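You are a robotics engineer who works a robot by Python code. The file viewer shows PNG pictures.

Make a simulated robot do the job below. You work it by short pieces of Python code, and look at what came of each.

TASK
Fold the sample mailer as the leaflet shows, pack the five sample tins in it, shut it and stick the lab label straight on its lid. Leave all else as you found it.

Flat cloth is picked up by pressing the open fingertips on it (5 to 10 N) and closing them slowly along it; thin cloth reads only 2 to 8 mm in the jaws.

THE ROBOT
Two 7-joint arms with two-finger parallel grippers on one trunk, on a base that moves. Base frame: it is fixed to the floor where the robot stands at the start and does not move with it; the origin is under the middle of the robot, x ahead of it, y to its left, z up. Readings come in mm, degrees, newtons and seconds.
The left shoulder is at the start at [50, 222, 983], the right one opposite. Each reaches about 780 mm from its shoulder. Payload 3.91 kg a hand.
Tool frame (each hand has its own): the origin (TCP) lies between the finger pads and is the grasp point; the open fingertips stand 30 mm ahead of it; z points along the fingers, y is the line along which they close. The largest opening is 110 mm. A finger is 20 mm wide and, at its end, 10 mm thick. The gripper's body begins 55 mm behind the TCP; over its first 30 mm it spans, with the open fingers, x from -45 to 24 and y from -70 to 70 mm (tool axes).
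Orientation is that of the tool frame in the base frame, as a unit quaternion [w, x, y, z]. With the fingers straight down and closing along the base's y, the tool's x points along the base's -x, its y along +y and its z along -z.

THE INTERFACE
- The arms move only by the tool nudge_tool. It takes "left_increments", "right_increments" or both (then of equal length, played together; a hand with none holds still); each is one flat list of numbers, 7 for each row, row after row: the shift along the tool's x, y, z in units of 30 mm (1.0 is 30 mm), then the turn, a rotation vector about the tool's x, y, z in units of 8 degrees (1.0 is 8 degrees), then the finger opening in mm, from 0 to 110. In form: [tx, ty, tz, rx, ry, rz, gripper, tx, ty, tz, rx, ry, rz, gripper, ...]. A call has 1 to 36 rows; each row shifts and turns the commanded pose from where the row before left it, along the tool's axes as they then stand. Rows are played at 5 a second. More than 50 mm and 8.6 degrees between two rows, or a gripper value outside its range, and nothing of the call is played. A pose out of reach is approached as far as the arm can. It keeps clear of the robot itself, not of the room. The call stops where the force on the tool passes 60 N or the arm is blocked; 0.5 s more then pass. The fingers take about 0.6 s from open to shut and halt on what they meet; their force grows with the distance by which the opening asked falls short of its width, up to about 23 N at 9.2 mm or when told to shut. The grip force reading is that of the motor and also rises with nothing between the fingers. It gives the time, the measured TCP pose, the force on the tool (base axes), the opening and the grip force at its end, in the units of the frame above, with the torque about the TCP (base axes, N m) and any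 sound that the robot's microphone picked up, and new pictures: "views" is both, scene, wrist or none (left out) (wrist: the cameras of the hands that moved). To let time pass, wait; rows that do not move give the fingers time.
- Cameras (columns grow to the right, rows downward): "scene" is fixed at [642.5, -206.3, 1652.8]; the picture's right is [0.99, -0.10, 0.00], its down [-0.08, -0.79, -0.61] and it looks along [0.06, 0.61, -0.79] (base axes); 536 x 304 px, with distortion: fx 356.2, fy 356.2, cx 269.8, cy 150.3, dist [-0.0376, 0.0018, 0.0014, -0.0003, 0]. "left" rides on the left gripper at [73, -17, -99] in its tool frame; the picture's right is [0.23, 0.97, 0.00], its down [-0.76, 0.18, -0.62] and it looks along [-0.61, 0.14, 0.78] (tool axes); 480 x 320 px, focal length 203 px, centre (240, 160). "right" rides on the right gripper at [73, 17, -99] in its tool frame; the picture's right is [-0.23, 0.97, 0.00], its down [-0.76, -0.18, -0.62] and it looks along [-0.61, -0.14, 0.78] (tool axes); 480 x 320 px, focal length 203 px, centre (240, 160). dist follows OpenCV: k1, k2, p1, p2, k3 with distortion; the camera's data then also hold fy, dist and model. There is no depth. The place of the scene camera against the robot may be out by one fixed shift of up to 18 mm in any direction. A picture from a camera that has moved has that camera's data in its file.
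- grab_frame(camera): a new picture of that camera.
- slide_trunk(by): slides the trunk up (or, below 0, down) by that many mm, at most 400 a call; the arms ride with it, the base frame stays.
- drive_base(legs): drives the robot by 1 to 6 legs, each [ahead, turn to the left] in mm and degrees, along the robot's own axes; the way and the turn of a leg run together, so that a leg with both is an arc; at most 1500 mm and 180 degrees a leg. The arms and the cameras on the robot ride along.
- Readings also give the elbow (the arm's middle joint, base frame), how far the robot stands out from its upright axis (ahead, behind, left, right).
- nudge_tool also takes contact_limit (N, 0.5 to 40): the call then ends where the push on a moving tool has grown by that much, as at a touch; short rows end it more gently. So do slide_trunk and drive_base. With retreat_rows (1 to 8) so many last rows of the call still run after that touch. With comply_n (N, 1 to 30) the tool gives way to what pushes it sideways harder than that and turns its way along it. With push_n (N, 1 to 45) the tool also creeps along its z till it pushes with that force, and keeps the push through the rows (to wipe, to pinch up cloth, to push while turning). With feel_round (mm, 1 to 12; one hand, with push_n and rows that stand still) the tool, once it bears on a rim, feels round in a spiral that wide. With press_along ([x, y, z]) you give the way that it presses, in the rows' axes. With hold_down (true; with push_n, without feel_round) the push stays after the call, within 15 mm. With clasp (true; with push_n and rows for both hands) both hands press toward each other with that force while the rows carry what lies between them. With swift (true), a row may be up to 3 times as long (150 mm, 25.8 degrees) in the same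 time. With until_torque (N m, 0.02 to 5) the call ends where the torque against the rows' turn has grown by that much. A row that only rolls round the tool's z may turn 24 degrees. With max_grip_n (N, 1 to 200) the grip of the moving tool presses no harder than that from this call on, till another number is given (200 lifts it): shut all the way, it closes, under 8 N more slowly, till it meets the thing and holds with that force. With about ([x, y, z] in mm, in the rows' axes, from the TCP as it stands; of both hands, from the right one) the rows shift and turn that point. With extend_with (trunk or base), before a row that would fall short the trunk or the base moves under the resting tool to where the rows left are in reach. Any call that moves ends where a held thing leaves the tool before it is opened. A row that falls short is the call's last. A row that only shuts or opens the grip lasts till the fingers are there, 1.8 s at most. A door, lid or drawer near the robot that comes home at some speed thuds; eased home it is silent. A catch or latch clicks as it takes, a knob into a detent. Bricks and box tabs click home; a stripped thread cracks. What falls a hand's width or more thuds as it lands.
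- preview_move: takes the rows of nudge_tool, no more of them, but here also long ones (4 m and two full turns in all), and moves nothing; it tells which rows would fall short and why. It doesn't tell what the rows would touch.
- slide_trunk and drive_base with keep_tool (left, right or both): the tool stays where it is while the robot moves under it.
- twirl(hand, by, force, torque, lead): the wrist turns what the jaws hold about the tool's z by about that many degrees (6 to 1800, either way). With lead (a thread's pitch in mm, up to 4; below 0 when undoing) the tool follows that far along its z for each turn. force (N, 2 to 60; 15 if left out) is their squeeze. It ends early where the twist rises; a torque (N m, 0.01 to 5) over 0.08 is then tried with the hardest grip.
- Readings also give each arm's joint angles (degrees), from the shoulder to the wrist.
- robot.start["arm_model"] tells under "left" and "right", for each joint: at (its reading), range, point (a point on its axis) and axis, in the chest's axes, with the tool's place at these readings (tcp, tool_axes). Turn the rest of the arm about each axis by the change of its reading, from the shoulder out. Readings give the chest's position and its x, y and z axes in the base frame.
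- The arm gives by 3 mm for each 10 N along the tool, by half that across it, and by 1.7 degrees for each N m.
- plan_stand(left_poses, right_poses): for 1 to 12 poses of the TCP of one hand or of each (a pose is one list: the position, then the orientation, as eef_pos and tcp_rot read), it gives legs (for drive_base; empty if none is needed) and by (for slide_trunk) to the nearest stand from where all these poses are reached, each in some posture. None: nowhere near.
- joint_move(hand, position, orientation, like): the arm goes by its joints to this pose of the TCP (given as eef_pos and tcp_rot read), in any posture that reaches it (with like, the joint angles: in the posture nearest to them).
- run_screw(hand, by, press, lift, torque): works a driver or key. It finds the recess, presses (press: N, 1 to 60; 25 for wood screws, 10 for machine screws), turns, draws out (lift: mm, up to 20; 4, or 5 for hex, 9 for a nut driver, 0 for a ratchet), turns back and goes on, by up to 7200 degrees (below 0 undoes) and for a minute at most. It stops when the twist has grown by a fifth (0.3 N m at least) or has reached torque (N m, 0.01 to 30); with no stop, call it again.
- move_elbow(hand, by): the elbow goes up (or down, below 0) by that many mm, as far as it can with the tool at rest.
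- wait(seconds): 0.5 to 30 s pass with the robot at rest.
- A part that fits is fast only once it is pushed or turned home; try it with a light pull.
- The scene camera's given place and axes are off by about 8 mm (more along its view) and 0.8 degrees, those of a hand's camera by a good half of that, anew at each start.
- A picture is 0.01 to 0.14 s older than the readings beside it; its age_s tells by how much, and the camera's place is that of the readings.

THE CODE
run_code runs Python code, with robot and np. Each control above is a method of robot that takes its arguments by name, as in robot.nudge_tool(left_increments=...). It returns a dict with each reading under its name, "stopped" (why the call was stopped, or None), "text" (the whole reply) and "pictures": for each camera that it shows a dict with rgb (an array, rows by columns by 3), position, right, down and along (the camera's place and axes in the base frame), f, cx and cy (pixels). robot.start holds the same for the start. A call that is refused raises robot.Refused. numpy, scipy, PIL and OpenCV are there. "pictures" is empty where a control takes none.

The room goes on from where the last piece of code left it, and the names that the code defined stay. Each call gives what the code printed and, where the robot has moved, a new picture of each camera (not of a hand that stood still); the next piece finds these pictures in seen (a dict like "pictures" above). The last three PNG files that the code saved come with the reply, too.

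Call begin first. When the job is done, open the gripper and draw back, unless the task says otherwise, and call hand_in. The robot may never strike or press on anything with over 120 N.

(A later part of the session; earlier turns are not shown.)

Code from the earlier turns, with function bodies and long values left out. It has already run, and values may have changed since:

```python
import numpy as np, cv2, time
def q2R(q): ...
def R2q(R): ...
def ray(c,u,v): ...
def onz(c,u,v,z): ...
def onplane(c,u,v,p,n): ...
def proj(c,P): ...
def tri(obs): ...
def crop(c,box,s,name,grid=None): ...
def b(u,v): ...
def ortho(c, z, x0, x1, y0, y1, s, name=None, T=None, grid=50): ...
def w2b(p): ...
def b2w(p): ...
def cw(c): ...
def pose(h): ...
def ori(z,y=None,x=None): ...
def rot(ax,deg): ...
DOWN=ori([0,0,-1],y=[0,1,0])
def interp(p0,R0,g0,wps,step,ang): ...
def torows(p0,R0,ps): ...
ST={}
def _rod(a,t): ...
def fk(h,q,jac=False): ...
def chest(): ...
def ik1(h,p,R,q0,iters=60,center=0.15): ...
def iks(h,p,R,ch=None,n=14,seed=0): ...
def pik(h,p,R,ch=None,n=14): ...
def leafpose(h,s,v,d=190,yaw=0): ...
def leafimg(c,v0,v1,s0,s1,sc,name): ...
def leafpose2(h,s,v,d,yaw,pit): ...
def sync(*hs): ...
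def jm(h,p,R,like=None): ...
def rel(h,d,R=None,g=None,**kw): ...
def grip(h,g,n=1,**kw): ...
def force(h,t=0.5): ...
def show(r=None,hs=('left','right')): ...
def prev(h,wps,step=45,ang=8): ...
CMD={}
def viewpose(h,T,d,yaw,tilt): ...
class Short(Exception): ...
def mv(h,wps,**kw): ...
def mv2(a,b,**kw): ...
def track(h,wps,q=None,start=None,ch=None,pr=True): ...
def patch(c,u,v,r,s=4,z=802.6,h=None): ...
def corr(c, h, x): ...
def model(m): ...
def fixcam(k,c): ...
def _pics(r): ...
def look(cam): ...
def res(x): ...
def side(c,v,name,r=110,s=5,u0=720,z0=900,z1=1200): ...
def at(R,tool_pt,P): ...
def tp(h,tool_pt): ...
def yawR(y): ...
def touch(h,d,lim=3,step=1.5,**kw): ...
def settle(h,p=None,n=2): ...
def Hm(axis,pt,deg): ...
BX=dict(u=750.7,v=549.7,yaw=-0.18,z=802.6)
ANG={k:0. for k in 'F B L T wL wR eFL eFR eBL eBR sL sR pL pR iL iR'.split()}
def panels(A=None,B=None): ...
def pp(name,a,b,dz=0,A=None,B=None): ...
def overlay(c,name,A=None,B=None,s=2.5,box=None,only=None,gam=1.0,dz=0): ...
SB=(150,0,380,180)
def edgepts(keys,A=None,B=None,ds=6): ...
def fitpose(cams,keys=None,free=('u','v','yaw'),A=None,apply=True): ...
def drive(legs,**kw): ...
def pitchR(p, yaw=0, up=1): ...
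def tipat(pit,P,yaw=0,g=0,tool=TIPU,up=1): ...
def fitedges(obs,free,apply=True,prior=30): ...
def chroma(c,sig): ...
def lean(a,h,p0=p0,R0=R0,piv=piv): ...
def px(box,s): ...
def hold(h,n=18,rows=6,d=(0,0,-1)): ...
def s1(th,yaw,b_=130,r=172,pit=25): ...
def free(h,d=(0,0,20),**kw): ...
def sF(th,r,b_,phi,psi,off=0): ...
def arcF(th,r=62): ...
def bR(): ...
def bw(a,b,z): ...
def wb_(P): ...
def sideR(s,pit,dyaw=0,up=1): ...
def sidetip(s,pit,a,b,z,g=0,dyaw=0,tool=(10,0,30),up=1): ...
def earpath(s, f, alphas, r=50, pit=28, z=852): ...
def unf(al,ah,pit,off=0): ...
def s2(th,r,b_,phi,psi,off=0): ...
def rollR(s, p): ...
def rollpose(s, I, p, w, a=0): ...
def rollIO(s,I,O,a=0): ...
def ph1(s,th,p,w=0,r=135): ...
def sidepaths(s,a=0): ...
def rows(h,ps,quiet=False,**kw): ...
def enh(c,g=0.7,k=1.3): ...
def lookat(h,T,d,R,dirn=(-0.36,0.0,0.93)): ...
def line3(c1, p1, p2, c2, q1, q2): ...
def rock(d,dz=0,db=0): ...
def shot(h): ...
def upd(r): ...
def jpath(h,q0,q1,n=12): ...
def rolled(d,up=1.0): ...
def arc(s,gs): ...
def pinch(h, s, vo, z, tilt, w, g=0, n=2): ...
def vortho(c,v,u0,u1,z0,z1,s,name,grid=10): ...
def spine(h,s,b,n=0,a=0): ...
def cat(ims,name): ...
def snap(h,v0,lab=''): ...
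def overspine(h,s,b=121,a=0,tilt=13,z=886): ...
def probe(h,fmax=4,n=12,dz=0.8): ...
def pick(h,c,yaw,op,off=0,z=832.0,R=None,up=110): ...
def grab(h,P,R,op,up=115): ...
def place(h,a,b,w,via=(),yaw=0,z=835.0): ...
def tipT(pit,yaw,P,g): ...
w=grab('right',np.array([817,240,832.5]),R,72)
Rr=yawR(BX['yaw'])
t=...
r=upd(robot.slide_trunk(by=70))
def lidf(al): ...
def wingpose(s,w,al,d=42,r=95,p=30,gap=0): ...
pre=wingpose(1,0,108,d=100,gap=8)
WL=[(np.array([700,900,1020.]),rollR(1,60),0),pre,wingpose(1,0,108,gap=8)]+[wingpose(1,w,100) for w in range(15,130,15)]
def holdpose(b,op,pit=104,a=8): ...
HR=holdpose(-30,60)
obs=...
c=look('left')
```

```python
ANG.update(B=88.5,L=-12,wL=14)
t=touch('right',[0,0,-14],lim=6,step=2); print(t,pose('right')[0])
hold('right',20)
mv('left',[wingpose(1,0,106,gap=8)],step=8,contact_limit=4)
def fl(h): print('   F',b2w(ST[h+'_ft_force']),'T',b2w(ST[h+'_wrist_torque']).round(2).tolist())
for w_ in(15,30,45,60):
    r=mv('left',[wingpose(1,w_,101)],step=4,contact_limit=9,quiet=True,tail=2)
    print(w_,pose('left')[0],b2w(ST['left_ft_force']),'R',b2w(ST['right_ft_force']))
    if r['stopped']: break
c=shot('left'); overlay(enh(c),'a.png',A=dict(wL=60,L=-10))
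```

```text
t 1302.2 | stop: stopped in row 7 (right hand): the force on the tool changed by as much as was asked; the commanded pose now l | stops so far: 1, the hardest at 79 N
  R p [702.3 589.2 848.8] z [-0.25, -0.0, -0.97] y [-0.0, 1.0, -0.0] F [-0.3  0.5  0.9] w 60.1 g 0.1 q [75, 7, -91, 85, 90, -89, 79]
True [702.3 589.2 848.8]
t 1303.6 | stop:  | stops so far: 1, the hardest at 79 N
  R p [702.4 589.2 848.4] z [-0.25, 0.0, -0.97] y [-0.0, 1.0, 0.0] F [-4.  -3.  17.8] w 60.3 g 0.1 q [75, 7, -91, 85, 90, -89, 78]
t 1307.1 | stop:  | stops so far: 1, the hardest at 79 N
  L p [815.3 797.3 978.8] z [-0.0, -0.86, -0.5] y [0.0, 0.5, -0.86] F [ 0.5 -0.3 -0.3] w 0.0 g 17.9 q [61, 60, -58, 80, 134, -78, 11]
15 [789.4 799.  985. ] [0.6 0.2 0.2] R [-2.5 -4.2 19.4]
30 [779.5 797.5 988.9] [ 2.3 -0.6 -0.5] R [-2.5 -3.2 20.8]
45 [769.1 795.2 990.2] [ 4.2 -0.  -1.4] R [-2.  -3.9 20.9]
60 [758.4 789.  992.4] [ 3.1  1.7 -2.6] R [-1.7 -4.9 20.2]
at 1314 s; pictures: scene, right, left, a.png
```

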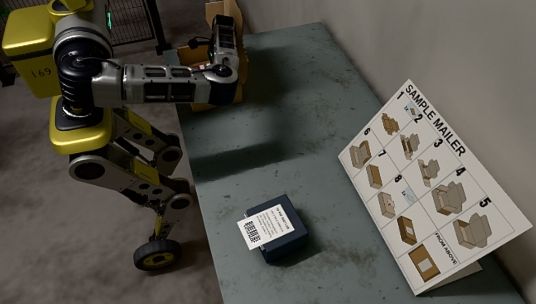

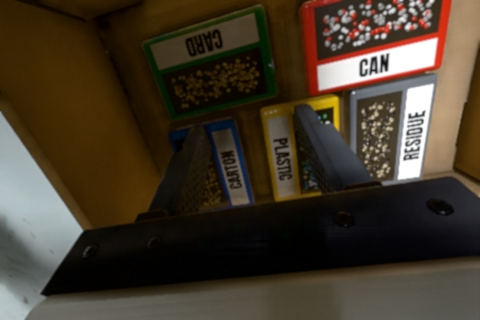

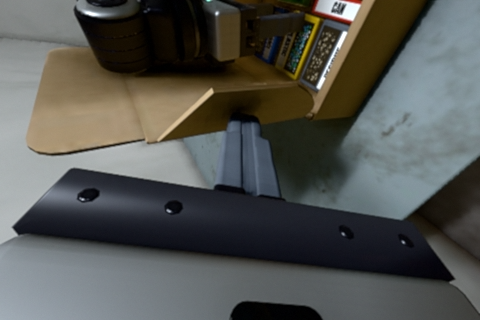

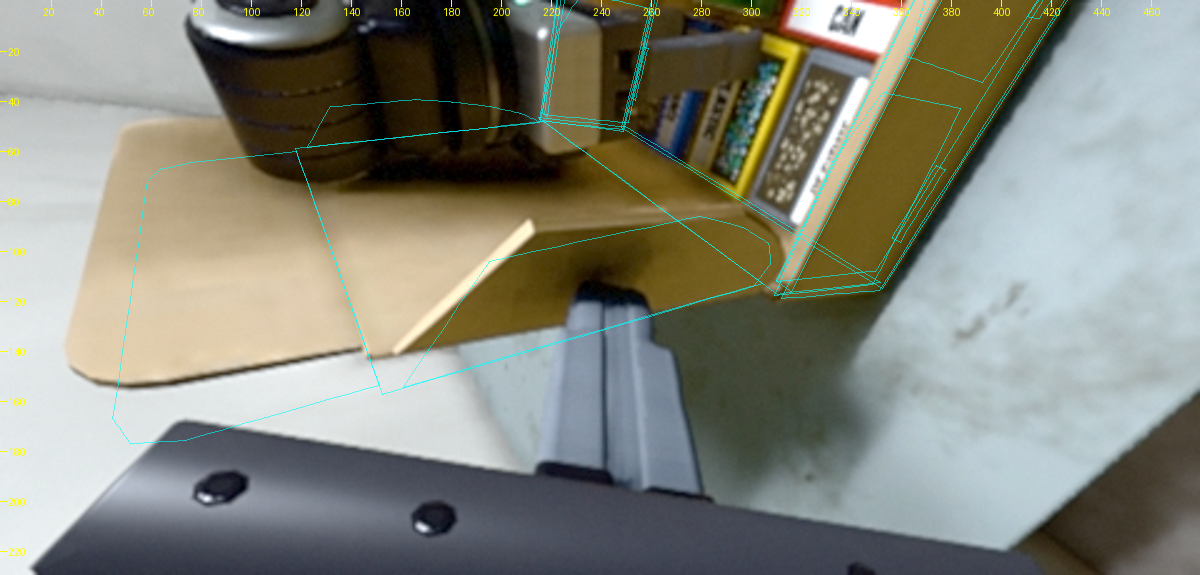

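```python
for w_ in(75,90,105,118):
    r=mv('left',[wingpose(1,w_,97)],step=4,contact_limit=9,quiet=True,tail=2)
    print(w_,pose('left')[0],b2w(ST['left_ft_force']),'R',b2w(ST['right_ft_force']))
    if r['stopped']: break
c=look('left'); overlay(enh(c),'a.png',A=dict(wL=118,L=-5))
print('hold',force('left',3))
for w_ in(108,98,88,78,68):
    r=mv('left',[wingpose(1,w_,97)],step=4,quiet=True,tail=3)
    print(w_,pose('left')[0],b2w(ST['left_mean force']))
rel('left',[0,35,0],quiet=True)
VL=(np.array([690,752,1010.]),rollR(1,90),0)
W=[(np.array([690,820,1010.]),rollR(1,70),0),VL]
q,e,m=track('left',W)
mv('left',W)
c=shot('left'); overlay(enh(c),'b.png',A=dict(wL=80,L=-8))
```

```text
75 [743.5 777.1 991.4] [2.5 1.5 0.8] R [-2.  -4.4 20.5]
90 [739.6 764.2 992.2] [ 2.6  2.8 -0.4] R [-2.5 -3.9 19.9]
105 [737.8 755.3 992.4] [ 2.3  4.4 -0.1] R [-3.6 -4.4 20.1]
118 [738.9 747.7 992.6] [1.3 4.2 0. ] R [-1.6 -4.1 20. ]
hold [1.8 3.4 0.7]
108 [737.1 750.9 992.6] [0.3 1.3 1. ]
98 [737.8 758.9 993.2] [0.1 0.7 0.5]
88 [737.1 765.2 991.1] [-0.1  0.   0.2]
78 [739.8 773.4 992.6] [ 0.2 -0.1 -0.2]
68 [745.7 780.5 991.9] [-0.   0.   0.1]
left track: max err 0.0 worst (11, [88, 55, -72, 123, 98, -104, 68]) end [88, 55, -72, 123, 98, -104, 68]
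t 1330.7 | stop:  | stops so far: 1, the hardest at 79 N
  L p [ 689.   748.3 1012.9] z [0.0, 0.0, -1.0] y [-0.0, 1.0, 0.0] F [-0.3  0.1  0.7] w 0.0 g 18.2 q [82, 53, -67, 124, 96, -107, 70]
at 1331 s; pictures: scene, left, a.png, b.png
```

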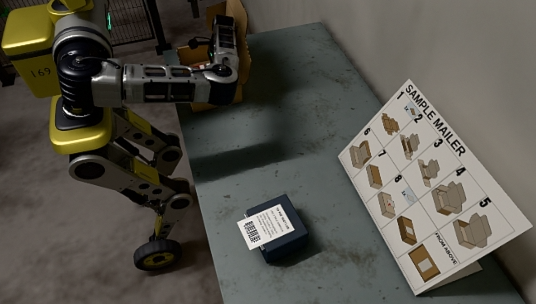

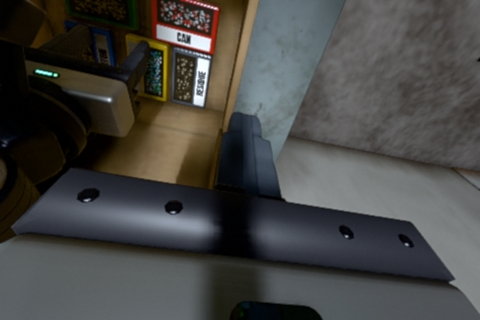

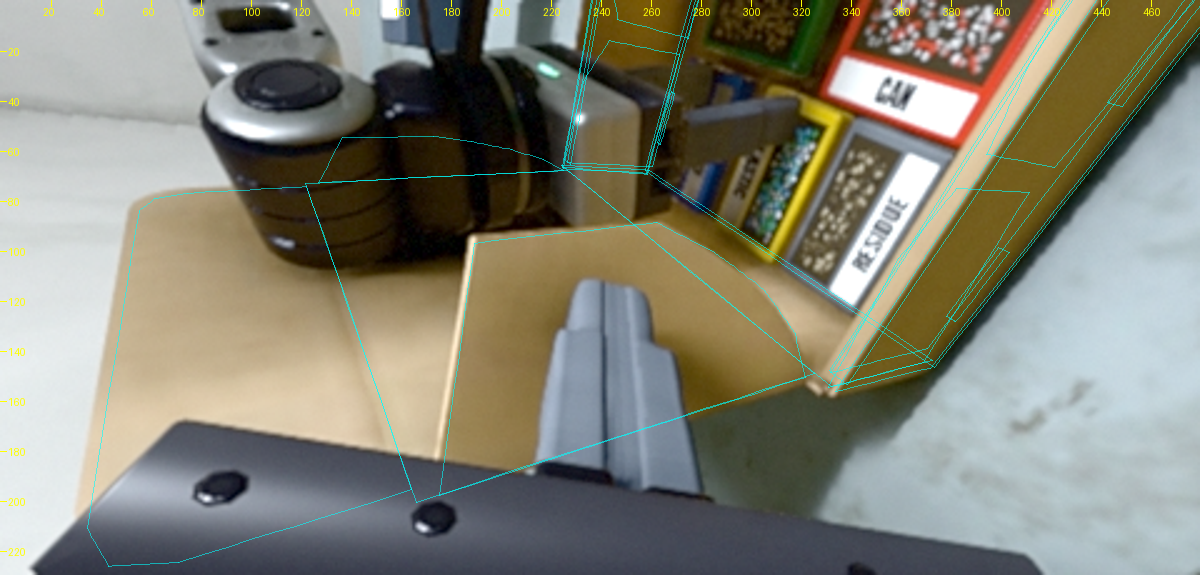

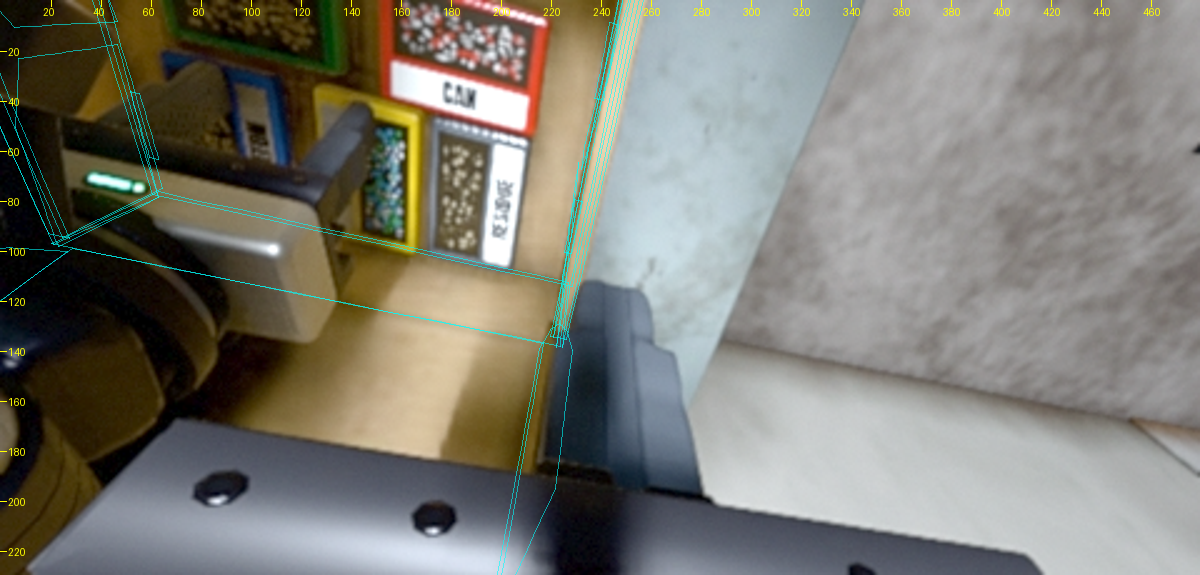

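```python
W=[(np.array([700,752,1065.]),pitchR(84,0,-1),80)]
q,e,m=track('left',W)
mv('left',W)
c=shot('left'); overlay(enh(c),'b.png',A=dict(wL=90,L=-8),box=(120,40,360,230),s=5,only=['L','wL','pL','iL']); crop(enh(c),(120,40,360,230),5,'a.png',20)
```

```text
left track: max err 0.0 worst (10, [91, 55, -72, 123, 99, -105, 69]) end [100, 55, -76, 122, 101, -104, 69]
t 1332.0 | stop:  | stops so far: 1, the hardest at 79 N
  L p [ 699.6  749.1 1065. ] z [0.1, 0.0, -0.99] y [-0.0, 1.0, 0.0] F [-0.2  0.8  0.1] w 79.4 g 0.0 q [98, 54, -73, 122, 101, -105, 69]
at 1332 s; pictures: scene, left, b.png, a.png
```

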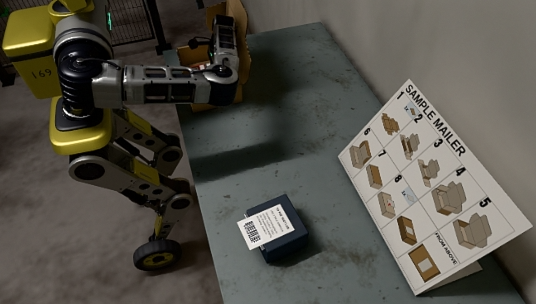

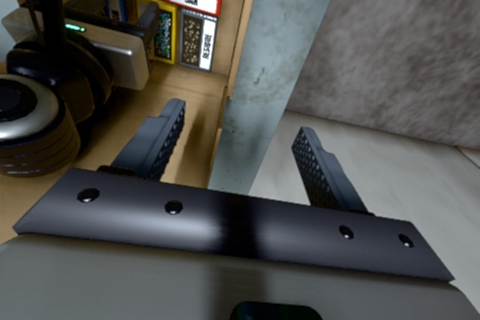

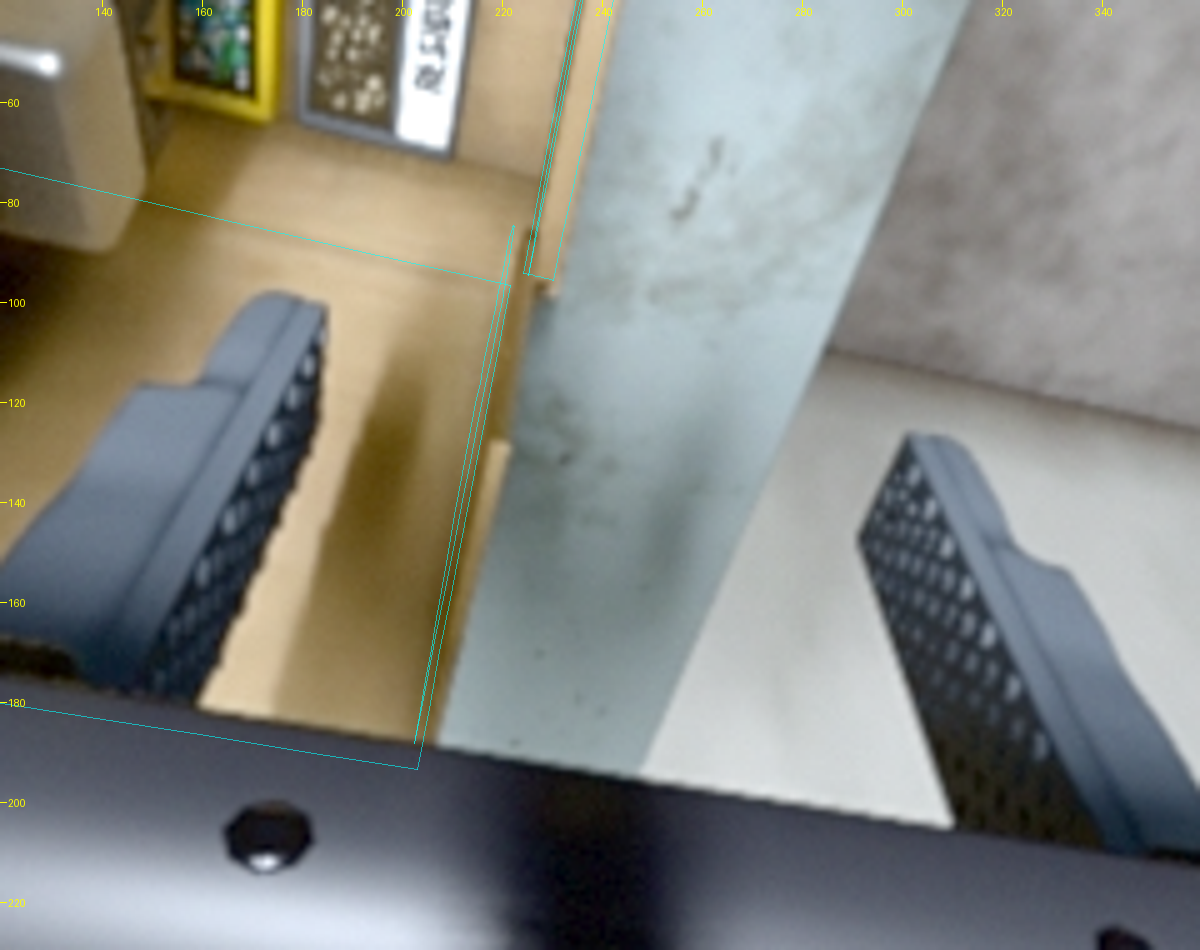

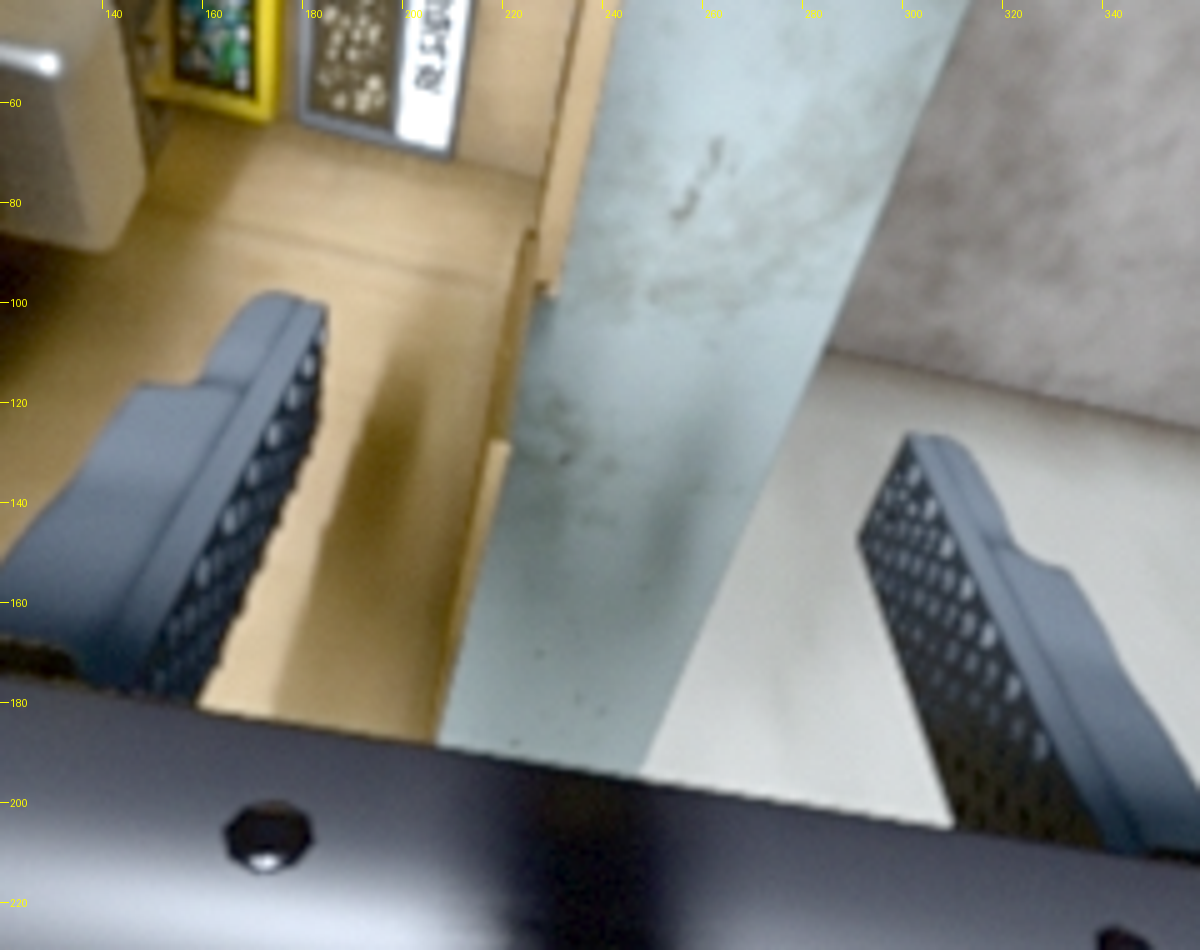

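```python
ANG.update(wL=88,L=-8)
def armclear(h,q,keys,A=None):
    cp,cR=chest(); p,R,pts=fk(h,q); el=cR@pts[3]+cp; wr=cR@pts[5]+cp
    out={}
    for k in keys:
        T,poly=panels(A)[k]; poly=np.array(poly,float); X=np.concatenate([np.linspace(a,b,10) for a,b in zip(poly,np.roll(poly,-1,0))]); X=np.c_[X,np.zeros(len(X))]@T[:3,:3].T+T[:3,3]
        d=wr-el; t=np.clip((X-el)@d/(d@d),0,1); out[k]=round(float(np.linalg.norm(X-el-t[:,None]*d,axis=1).min()))
    return np.round(el),np.round(wr),out
print(armclear('right',ST['right_joint angles'],['wR','wL']))
HLp=holdpose(3,50)
WH=[(np.array([640,700,1040.]),pitchR(90,0,-1),50),(HLp[0]+[-45,0,150],pitchR(96,0,-1),50),(HLp[0]+[-45,0,100],HLp[1],50),(HLp[0]+[-12,0,25],HLp[1],50),(HLp[0]+[0,0,8],HLp[1],50)]
q=None; st=None
for w_ in WH:
    q,e,m=track('left',[w_],q=q,start=st); st=w_[:2]; print(armclear('left',q,['wL','T','L']))
WR=[(np.array([660,480,1000.]),DOWN,0),(np.array([700,360,1010.]),rollR(-1,60),0),wingpose(-1,0,104,d=100,gap=10)]
track('right',[(HR[0]+[-12,0,25],HR[1],60),(HR[0]+[-45,0,120],HR[1],60)]+WR+[wingpose(-1,0,104,gap=8)]+[wingpose(-1,w,97) for w in range(15,130,15)])
```

```text
(array([ 675.,  311., 1057.]), array([ 749.,  589., 1033.]), {'wR': 66, 'wL': 144})
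left track: max err 0.0 worst (13, [102, 53, -78, 125, 105, -102, 73]) end [107, 49, -86, 130, 110, -95, 83]
(array([ 586.,  982., 1196.]), array([ 640.,  700., 1230.]), {'wL': 231, 'T': 210, 'L': 251})
left track: max err 0.0 worst (17, [108, 43, -90, 127, 110, -92, 85]) end [106, 31, -95, 119, 110, -86, 86]
(array([ 640.,  907., 1203.]), array([ 677.,  621., 1188.]), {'wL': 190, 'T': 155, 'L': 195})
left track: max err 0.0 worst (27, [103, 30, -98, 117, 110, -85, 84]) end [100, 30, -101, 114, 110, -83, 81]
(array([ 649.,  902., 1174.]), array([ 703.,  621., 1133.]), {'wL': 140, 'T': 108, 'L': 136})
left track: max err 0.0 worst (32, [97, 29, -103, 112, 107, -81, 79]) end [92, 27, -106, 105, 101, -78, 75]
(array([ 659.,  889., 1134.]), array([ 736.,  621., 1058.]), {'wL': 75, 'T': 64, 'L': 65})
left track: max err 0.0 worst (37, [89, 26, -106, 101, 100, -78, 72]) end [89, 26, -106, 101, 100, -78, 72]
(array([ 661.,  884., 1123.]), array([ 748.,  621., 1041.]), {'wL': 60, 'T': 48, 'L': 48})
right track: max err 0.0 worst (18, [102, 53, -91, 126, 105, -78, 73]) end [68, 55, -73, 114, 119, -46, 42]
at 1332 s; pictures: none, as the robot has not moved
```

```python
sync('right'); mv('right',[(CMD['right'][0]+[-4,0,12],None,60)],step=4,quiet=True)
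mv('right',[(HR[0]+[-20,0,30],HR[1],60),(HR[0]+[-50,0,120],HR[1],60)],step=15,quiet=True)
mv('right',WR)
mv('left',WH[:2],quiet=True); mv('left',WH[2:4],step=15,contact_limit=4)
mv('left',WH[4:],step=3,contact_limit=4)
t=touch('left',[0,0,-14],lim=6,step=2); print(t,pose('left')[0])
hold('left',20)
c=shot('right'); overlay(enh(c),'a.png')
```

```text
t 1339.2 | stop:  | stops so far: 1, the hardest at 79 N
  R p [810.4 376.4 965.5] z [0.01, 0.87, -0.5] y [-0.0, 0.5, 0.87] F [-0.4 -0.3 -0.3] w 0.0 g 18.5 q [61, 57, -61, 90, 129, -67, 19]
t 1347.3 | stop:  | stops so far: 1, the hardest at 79 N
  L p [691.  620.  873.9] z [-0.24, 0.01, -0.97] y [0.0, 1.0, 0.01] F [-0.1  0.7 -0.3] w 50.5 g 0.0 q [78, 28, -89, 105, 92, -91, 77]
t 1349.1 | stop:  | stops so far: 1, the hardest at 79 N
  L p [701.9 621.1 856.3] z [-0.24, 0.01, -0.97] y [0.0, 1.0, 0.01] F [0.2 1.2 1. ] w 50.5 g 0.1 q [77, 27, -91, 101, 91, -89, 74]
  !!  1351.2 the left forearm leant on something, up to 9 N
t 1351.2 | stop: stopped in row 7 (left hand): the force on the tool changed by as much as was asked; the commanded pose now li | the left forearm leant on something, up to 9 N / stops so far: 1, the hardest at 79 N
  L p [701.9 620.8 847.8] z [-0.24, 0.01, -0.97] y [0.0, 1.0, 0.01] F [ 0.4 -0.1 -0.2] w 50.5 g 0.1 q [76, 27, -92, 101, 90, -89, 73]
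True [701.9 620.8 847.8]
  !!  1352.5 the left forearm leant on something, up to 9 N
t 1352.5 | stop:  | the left forearm leant on something, up to 9 N / stops so far: 1, the hardest at 79 N
  L p [702.9 619.7 848. ] z [-0.23, 0.02, -0.97] y [0.0, 1.0, 0.02] F [-2.1 -0.3 19.8] w 50.7 g 0.1 q [76, 26, -92, 100, 89, -89, 74]
  !!  1353.1 the left forearm leant on something, up to 9 N
at 1353 s; pictures: scene, right, left, a.png
```

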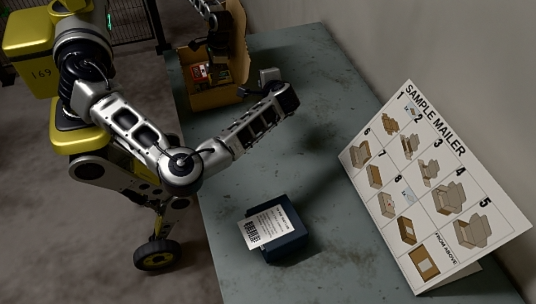

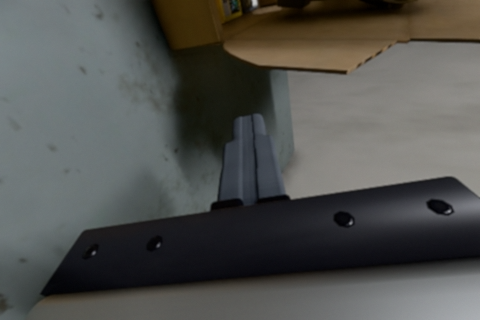

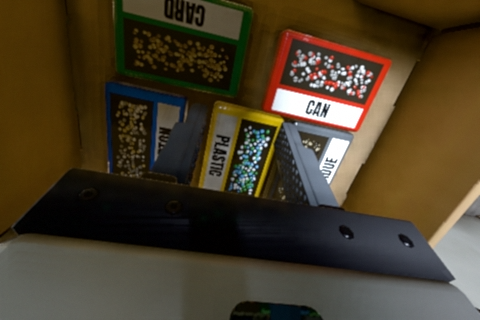

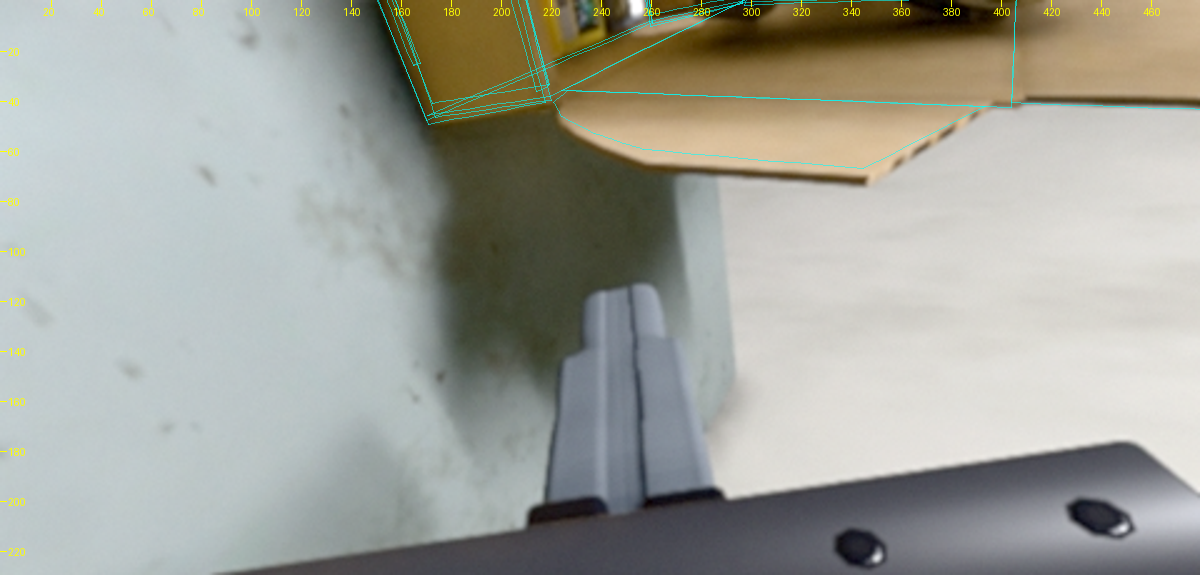

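```python
r=upd(robot.move_elbow(hand='left',by=70)); print(r['text']); sync('left')
r=upd(robot.wait(seconds=0.5)); show(r,('left',)); print(armclear('left',ST['left_joint angles'],['wL','T','L']))
crop(look('scene'),(150,0,300,120),7,'a.png',20)
```

```text
!!  1354.0 the left forearm leant on something, up to 9 N
t: 1354.0
left_eef_pos: [553.6, 756.2, 847.9]
left_tcp_rot: [-0.119, -0.11, 0.987, -0.003]
left_ft_force: [-0.4, -0.4, 22.3]
left_wrist_torque: [0.61, 0.13, 0.06]
left_width: 50.6
left_grip_force: 0.1
left_joint angles: [91.8, 23.8, -110.5, 100.4, 101.5, -75.0, 72.6]
left_elbow: [460.4, 996.4, 1128.7]
right_eef_pos: [709.3, 541.7, 966.9]
right_tcp_rot: [-0.05, -0.089, 0.862, 0.497]
right_ft_force: [1.0, 0.5, 0.8]
right_wrist_torque: [0.0, -0.01, -0.02]
right_width: 0.0
right_grip_force: 18.4
right_joint angles: [60.7, 56.9, -61.2, 90.7, 129.2, -66.2, 19.5]
right_elbow: [515.7, 202.0, 1050.1]
the left forearm leant on something, up to 9 N
trunk travel left (down, up): [-373.0, 109.0]
robot x, y, heading: [211.0, 611.1, 12.5]
stands out: [516.0, 293.0, 389.0, 532.0]
chest position: [210.0, 608.6, 1127.1]
chest axes: [[0.9758, 0.2186, 0.0016], [-0.2186, 0.9758, 0.0005], [-0.0015, -0.0008, 1.0]]
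stops so far: 1, the hardest at 79 N
t 1354.5 | stop:  | stops so far: 1, the hardest at 79 N
  L p [703.1 619.7 847.9] z [-0.24, 0.02, -0.97] y [-0.0, 1.0, 0.02] F [-1.5 -1.2 22. ] w 50.6 g 0.1 q [92, 24, -110, 100, 102, -75, 73]
(array([ 665.,  876., 1130.]), array([ 748.,  617., 1032.]), {'wL': 58, 'T': 48, 'L': 48})
at 1355 s; pictures: scene, a.png
```

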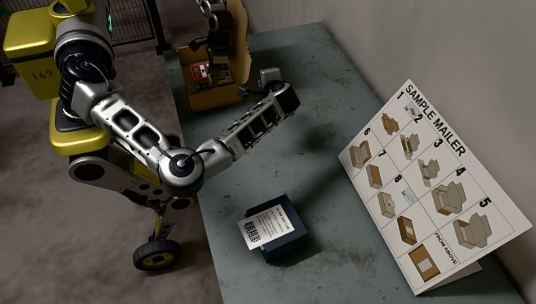

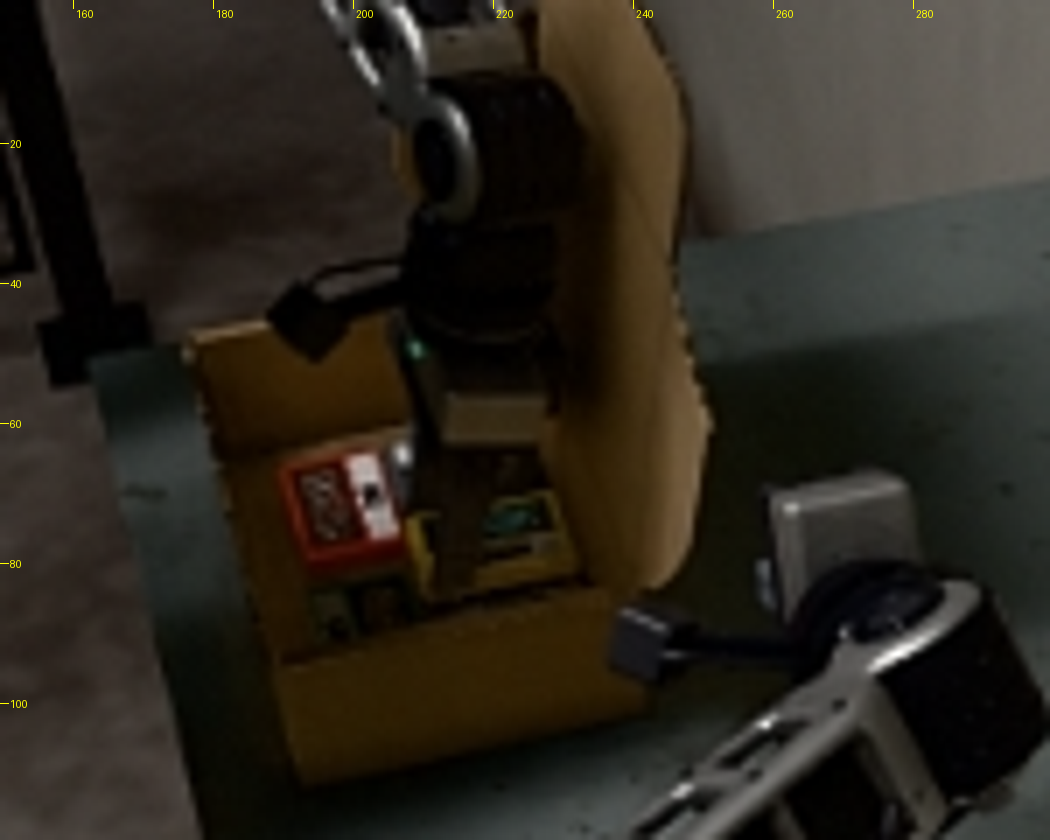

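```python
mv('right',[wingpose(-1,0,102,gap=8)],step=8,contact_limit=4,quiet=True)
for w_ in(15,30,45,60,75,90,100):
    r=mv('right',[wingpose(-1,w_,98)],step=4,contact_limit=9,quiet=True,tail=2)
    print(w_,pose('right')[0],b2w(ST['right_ft_force']),'L',b2w(ST['left_ft_force']))
    if r['stopped']: break
c=look('right'); overlay(enh(c),'a.png',A=dict(wR=100,L=-6))
for t_ in(1,2,4,8,15,15): print(ST['t'],end=' '); upd(robot.wait(seconds=t_)); print(b2w(ST['right_mean force']).round(2).tolist())
```

```text
15 [781.3 433.9 972.2] [1.5 0.8 0. ] L [-0.7 -0.6 23.3]
30 [769.6 436.3 972.9] [ 3.7  0.8 -3. ] L [-0.8 -0.7 22.9]
45 [759.4 439.  974.7] [ 4.2  1.4 -0.3] L [-0.6 -1.6 23.8]
60 [748.4 447.4 977.3] [ 2.2 -0.6 -0.4] L [-1.7 -0.2 22.8]
75 [742.1 456.7 978.6] [ 1.9 -0.5 -0.3] L [-2.2 -0.4 22.8]
90 [736.7 471.7 978.9] [ 1.2 -2.5 -0.9] L [-0.9 -0.4 23.4]
100 [736.5 475.  978.8] [ 2.1 -2.9 -0.1] L [-1.7 -0.2 22.4]
1367.8 [2.29, -2.76, 0.06]
1368.8 [2.06, -2.7, 0.15]
1370.8 [2.06, -2.27, -0.06]
1374.8 [1.85, -2.06, 0.07]
1382.8 [1.52, -1.99, 0.22]
1397.8 [0.82, -1.64, 0.78]
at 1413 s; pictures: scene, right, a.png
```

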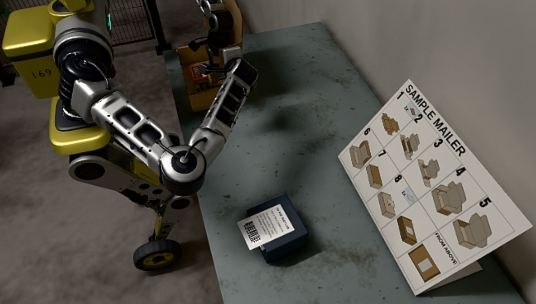

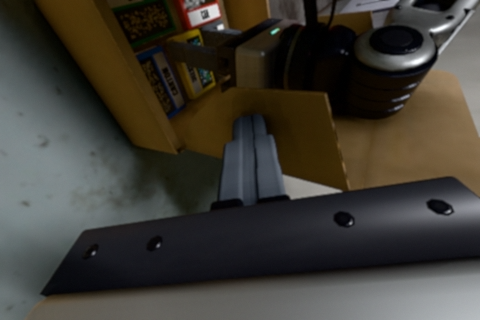

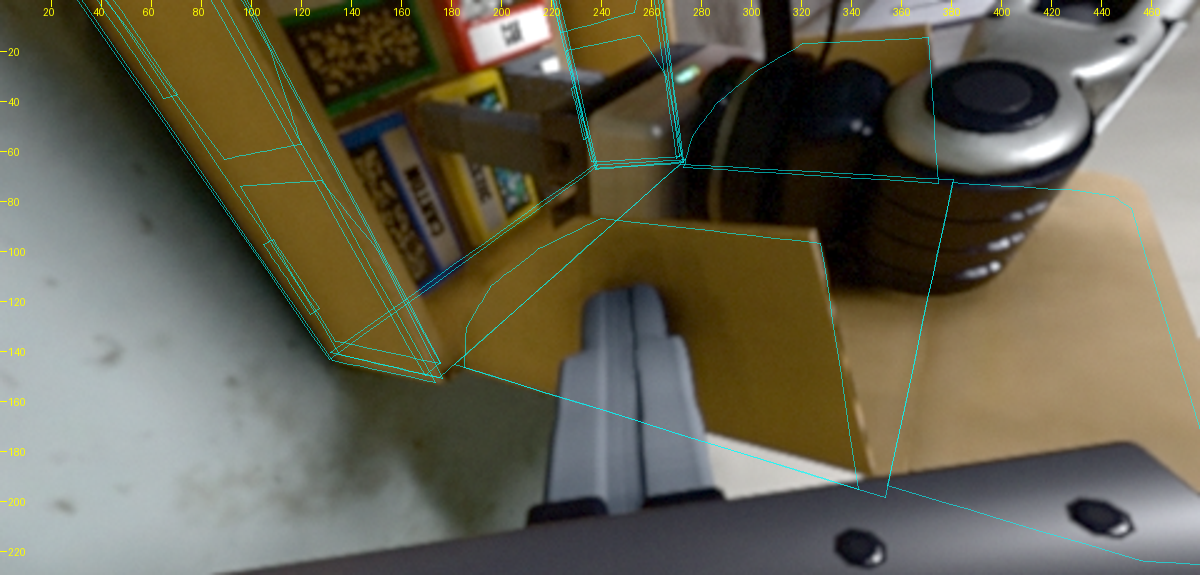

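```python
for w_ in(90,80,70):
    r=mv('right',[wingpose(-1,w_,98)],step=4,quiet=True,tail=3)
    print(w_,pose('right')[0],b2w(ST['right_mean force']))
rel('right',[0,-35,0],quiet=True)
W=[(np.array([700,420,1040.]),rollR(-1,65),0),(np.array([700,484,1065.]),pitchR(84,0,-1),80)]
q,e,m=track('right',W); assert e<3 and m>3
mv('right',W)
c=shot('right'); overlay(enh(c),'b.png',A=dict(wR=85,L=-7),box=(120,40,360,230),s=5,only=['L','wR','pR','iR']); crop(enh(c),(120,40,360,230),5,'a.png',20)
```

```text
90 [736.6 471.5 977.6] [ 0.2 -0.6  0.6]
80 [737.7 463.3 977.9] [ 0.4 -0.6  0.2]
70 [742.  453.  977.6] [ 0.3 -0.1  0.2]
right track: max err 0.0 worst (19, [108, 29, -85, 114, 104, -96, 86]) end [108, 29, -85, 114, 104, -96, 86]
t 1419.3 | stop:  | stops so far: 1, the hardest at 79 N
  R p [ 695.6  485.5 1051.1] z [0.11, -0.01, -0.99] y [0.01, 1.0, -0.01] F [ 0.5  0.4 -1.2] w 80.4 g 0.0 q [100, 28, -78, 115, 99, -101, 89]
at 1420 s; pictures: scene, right, b.png, a.png
```

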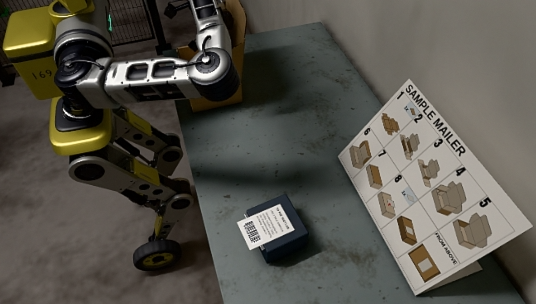

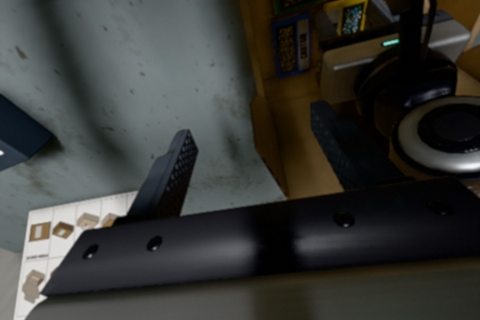

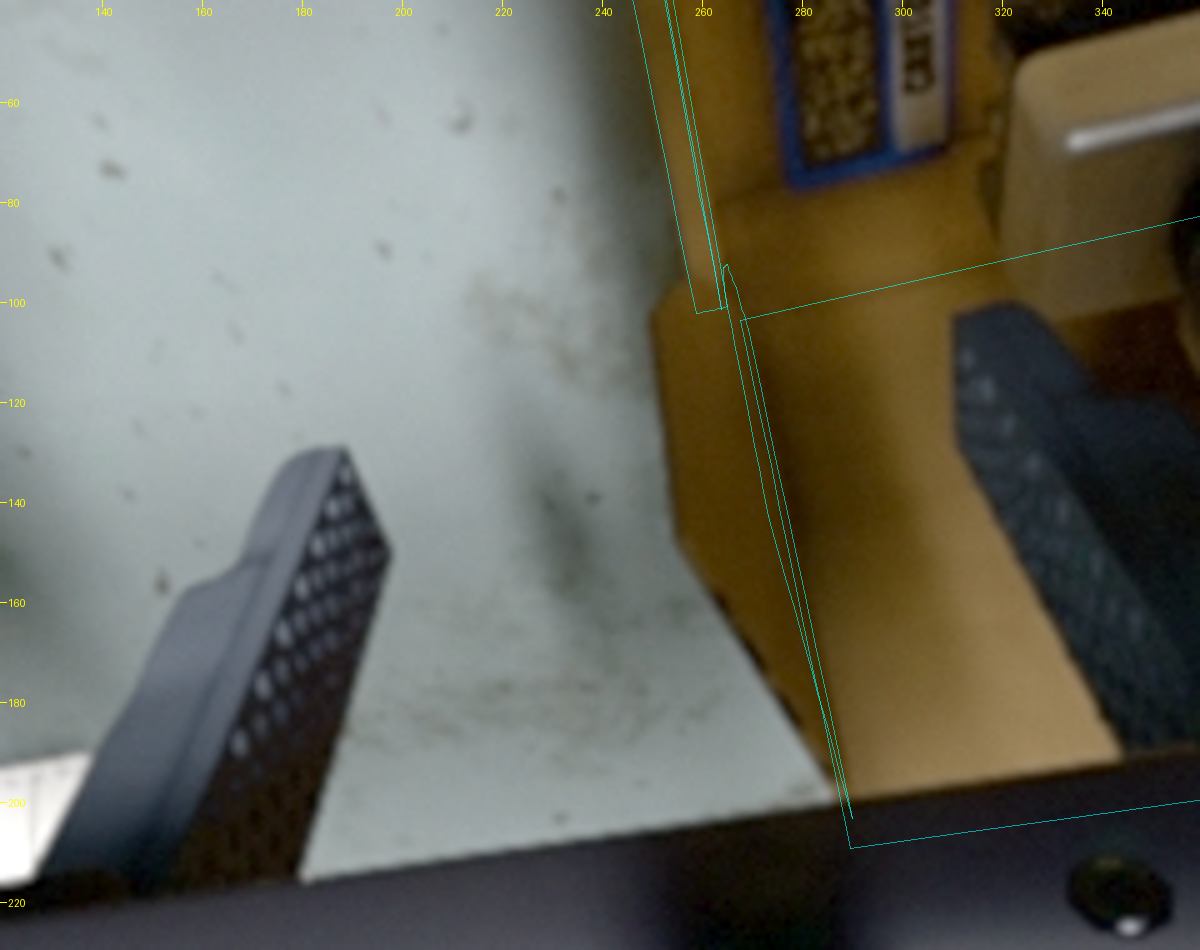

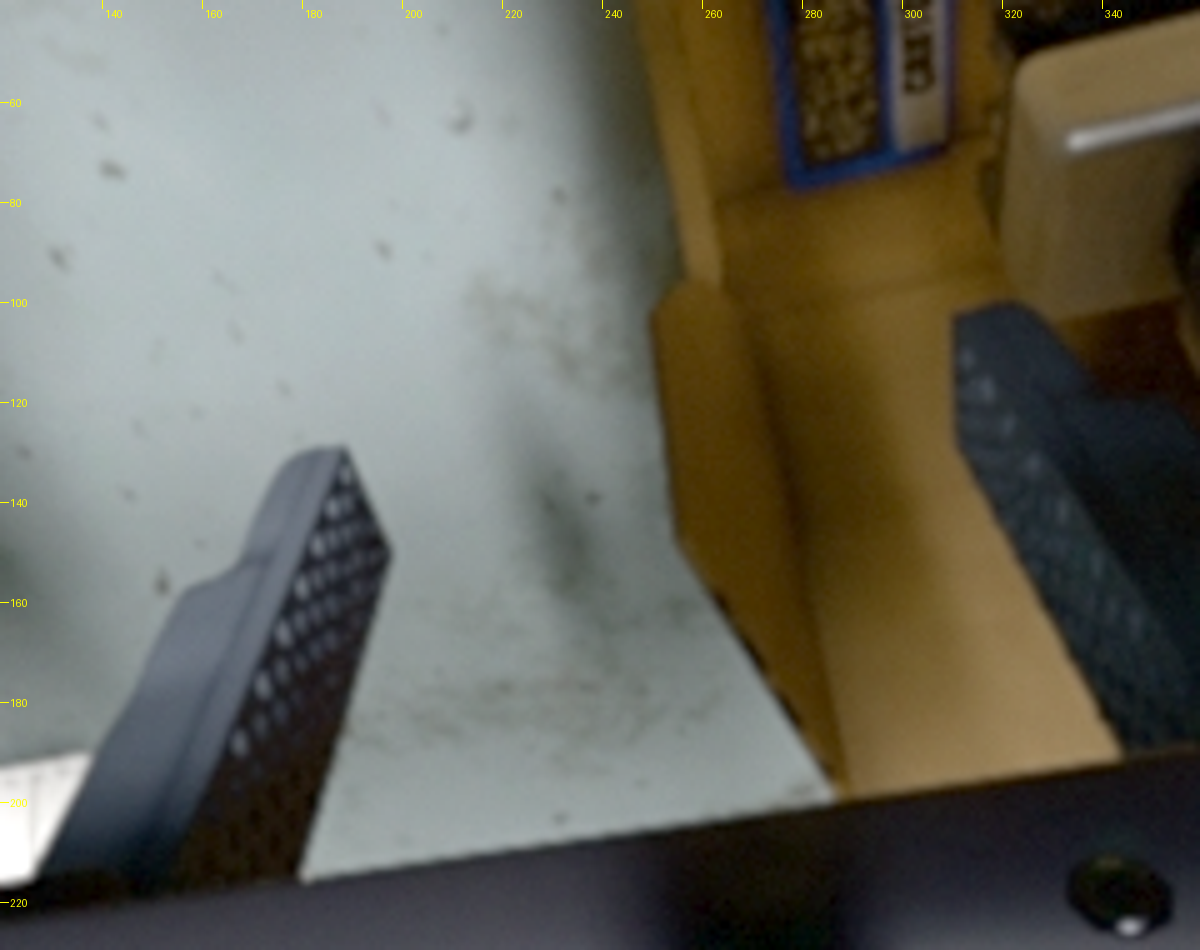

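```python
ANG.update(wR=74,L=-7)
HA=83.0
def lidf(al):
    t=np.radians(al); B=bR(); return bw(HA,0,876.5),B@[-np.cos(t),0,np.sin(t)],B@[0,1,0],B@[-np.sin(t),0,-np.cos(t)]
def tuckpose(al,t,g=0,s=42,b=110):
    H,er,eb,en=lidf(al); tt=np.radians(t); et=er*np.cos(tt)+en*np.sin(tt)
    return (H+158.5*er+s*et+b*eb,ori(-eb,x=et),g)
OUT=[(HLp[0]+[-6,0,14],HLp[1],50),(HLp[0]+[-25,0,35],HLp[1],50),(HLp[0]+[-55,0,100],HLp[1],50),(HLp[0]+[-55,0,150],pitchR(94,0,-1),50),(np.array([640,740,1040.]),pitchR(90,0,-1),50)]
TO=[(np.array([690,840,1050.]),rollR(1,50),50),(np.array([740,830,1070.]),rollR(1,10),50),tuckpose(98,0,50,b=190)]
AT=[(98,0),(90,15),(82,30),(74,45),(66,57),(58,67),(50,75),(44,80)]
q,e,m=track('left',OUT+TO)
q,e,m=track('left',[tuckpose(a,t) for a,t in AT],q=q,start=TO[-1][:2])
WRr=[(np.array([700,420,1040.]),rollR(-1,65),0),wingpose(-1,55,97,gap=15)]
q,e,m=track('right',WRr+[wingpose(-1,92,a) for a,t in AT])
```

```text
left track: max err 30.5 worst (1, [77, 80, -80, 92, 163, -78, 0]) end [42, 54, -25, 80, 148, -85, 114]
left track: max err 0.0 worst (21, [40, 50, -23, 85, 143, -80, 118]) end [-13, 30, 15, 120, 123, -87, -15]
right track: max err 0.0 worst (18, [56, 64, -72, 126, 113, -40, 39]) end [54, 64, -72, 126, 112, -39, 38]
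at 1420 s; pictures: none, as the robot has not moved
```

```python
mv('right',WRr[:1],quiet=True)
sync('left'); mv('left',OUT[:1],step=4,quiet=True); mv('left',OUT[1:],step=20)
mv('left',TO[:1])
TO2=[(np.array([730,830,1065.]),rot([0,1,0],30)@rollR(1,25),50),tuckpose(98,0,50,b=190)]
print(prev('left',TO2))
track('left',TO2)
print(TO2[0][1].round(2).tolist(),TO2[1][1].round(2).tolist())
```

```text
t 1426.1 | stop:  | stops so far: 1, the hardest at 79 N
  L p [ 641.5  744.3 1029.3] z [-0.01, -0.02, -1.0] y [0.0, 1.0, -0.02] F [-0.2 -0.4  0.1] w 50.3 g 0.1 q [116, 59, -98, 132, 110, -91, 72]
t 1428.4 | stop:  | stops so far: 1, the hardest at 79 N
  L p [ 692.6  845.  1036.7] z [-0.01, -0.66, -0.75] y [-0.0, 0.75, -0.66] F [-0.4 -0.2  0.2] w 50.3 g 0.0 q [104, 86, -96, 110, 132, -81, 23]
every row is in reach
left track: max err 1.1 worst (1, [77, 70, -77, 82, 163, -90, 55]) end [49, 61, -40, 80, 158, -81, 107]
[[-0.87, -0.45, -0.22], [0.01, 0.42, -0.91], [0.5, -0.79, -0.36]] [[0.14, -0.99, -0.01], [-0.0, 0.01, -1.0], [0.99, 0.14, -0.0]]
at 1428 s; pictures: scene, right, left
```

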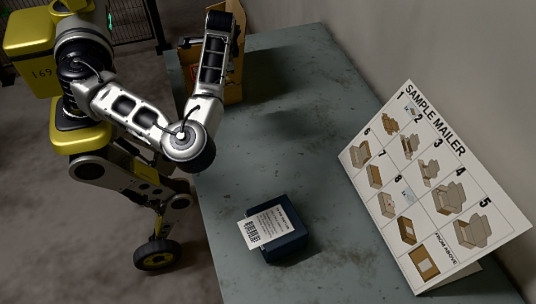

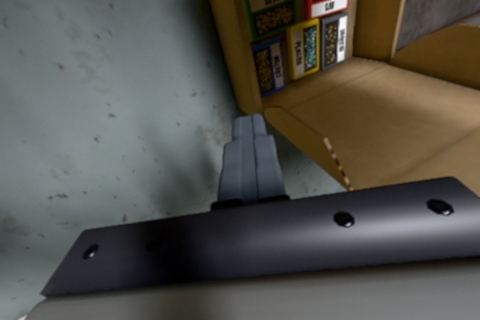

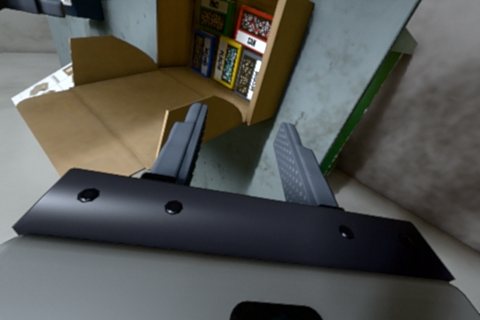

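```python
r=upd(robot.move_elbow(hand='left',by=-90)); sync('left'); show(r,('left',))
mv('left',TO2); settle('left',TO2[1][0]); show(None,('left',)); print(b2w(ST['left_elbow']),chest()[0])
c=shot('left'); overlay(enh(c),'a.png')
```

```text
t 1431.0 | stop:  | stops so far: 1, the hardest at 79 N
  L p [ 692.7  844.6 1036.2] z [-0.01, -0.66, -0.75] y [-0.0, 0.75, -0.66] F [-0.1 -0.7 -0.9] w 50.3 g 0.0 q [27, 72, -7, 110, 119, -95, 33]
t 1434.8 | stop:  | stops so far: 1, the hardest at 79 N
  L p [ 797.2  807.5 1074.2] z [-0.01, -1.0, 0.0] y [-0.99, 0.01, 0.14] F [-0.5  0.3  0.7] w 50.3 g 0.0 q [41, 54, -24, 80, 147, -85, 114]
  L p [ 799.7  807.7 1076.1] z [-0.01, -1.0, 0.0] y [-0.99, 0.01, 0.14] F [-0.2  0.  -0.6] w 50.3 g 0.2 q [41, 53, -24, 79, 147, -86, 114]
[ 522.3 1008.  1005.8] [ 337.   550.2 1131.3]
at 1437 s; pictures: scene, left, a.png
```

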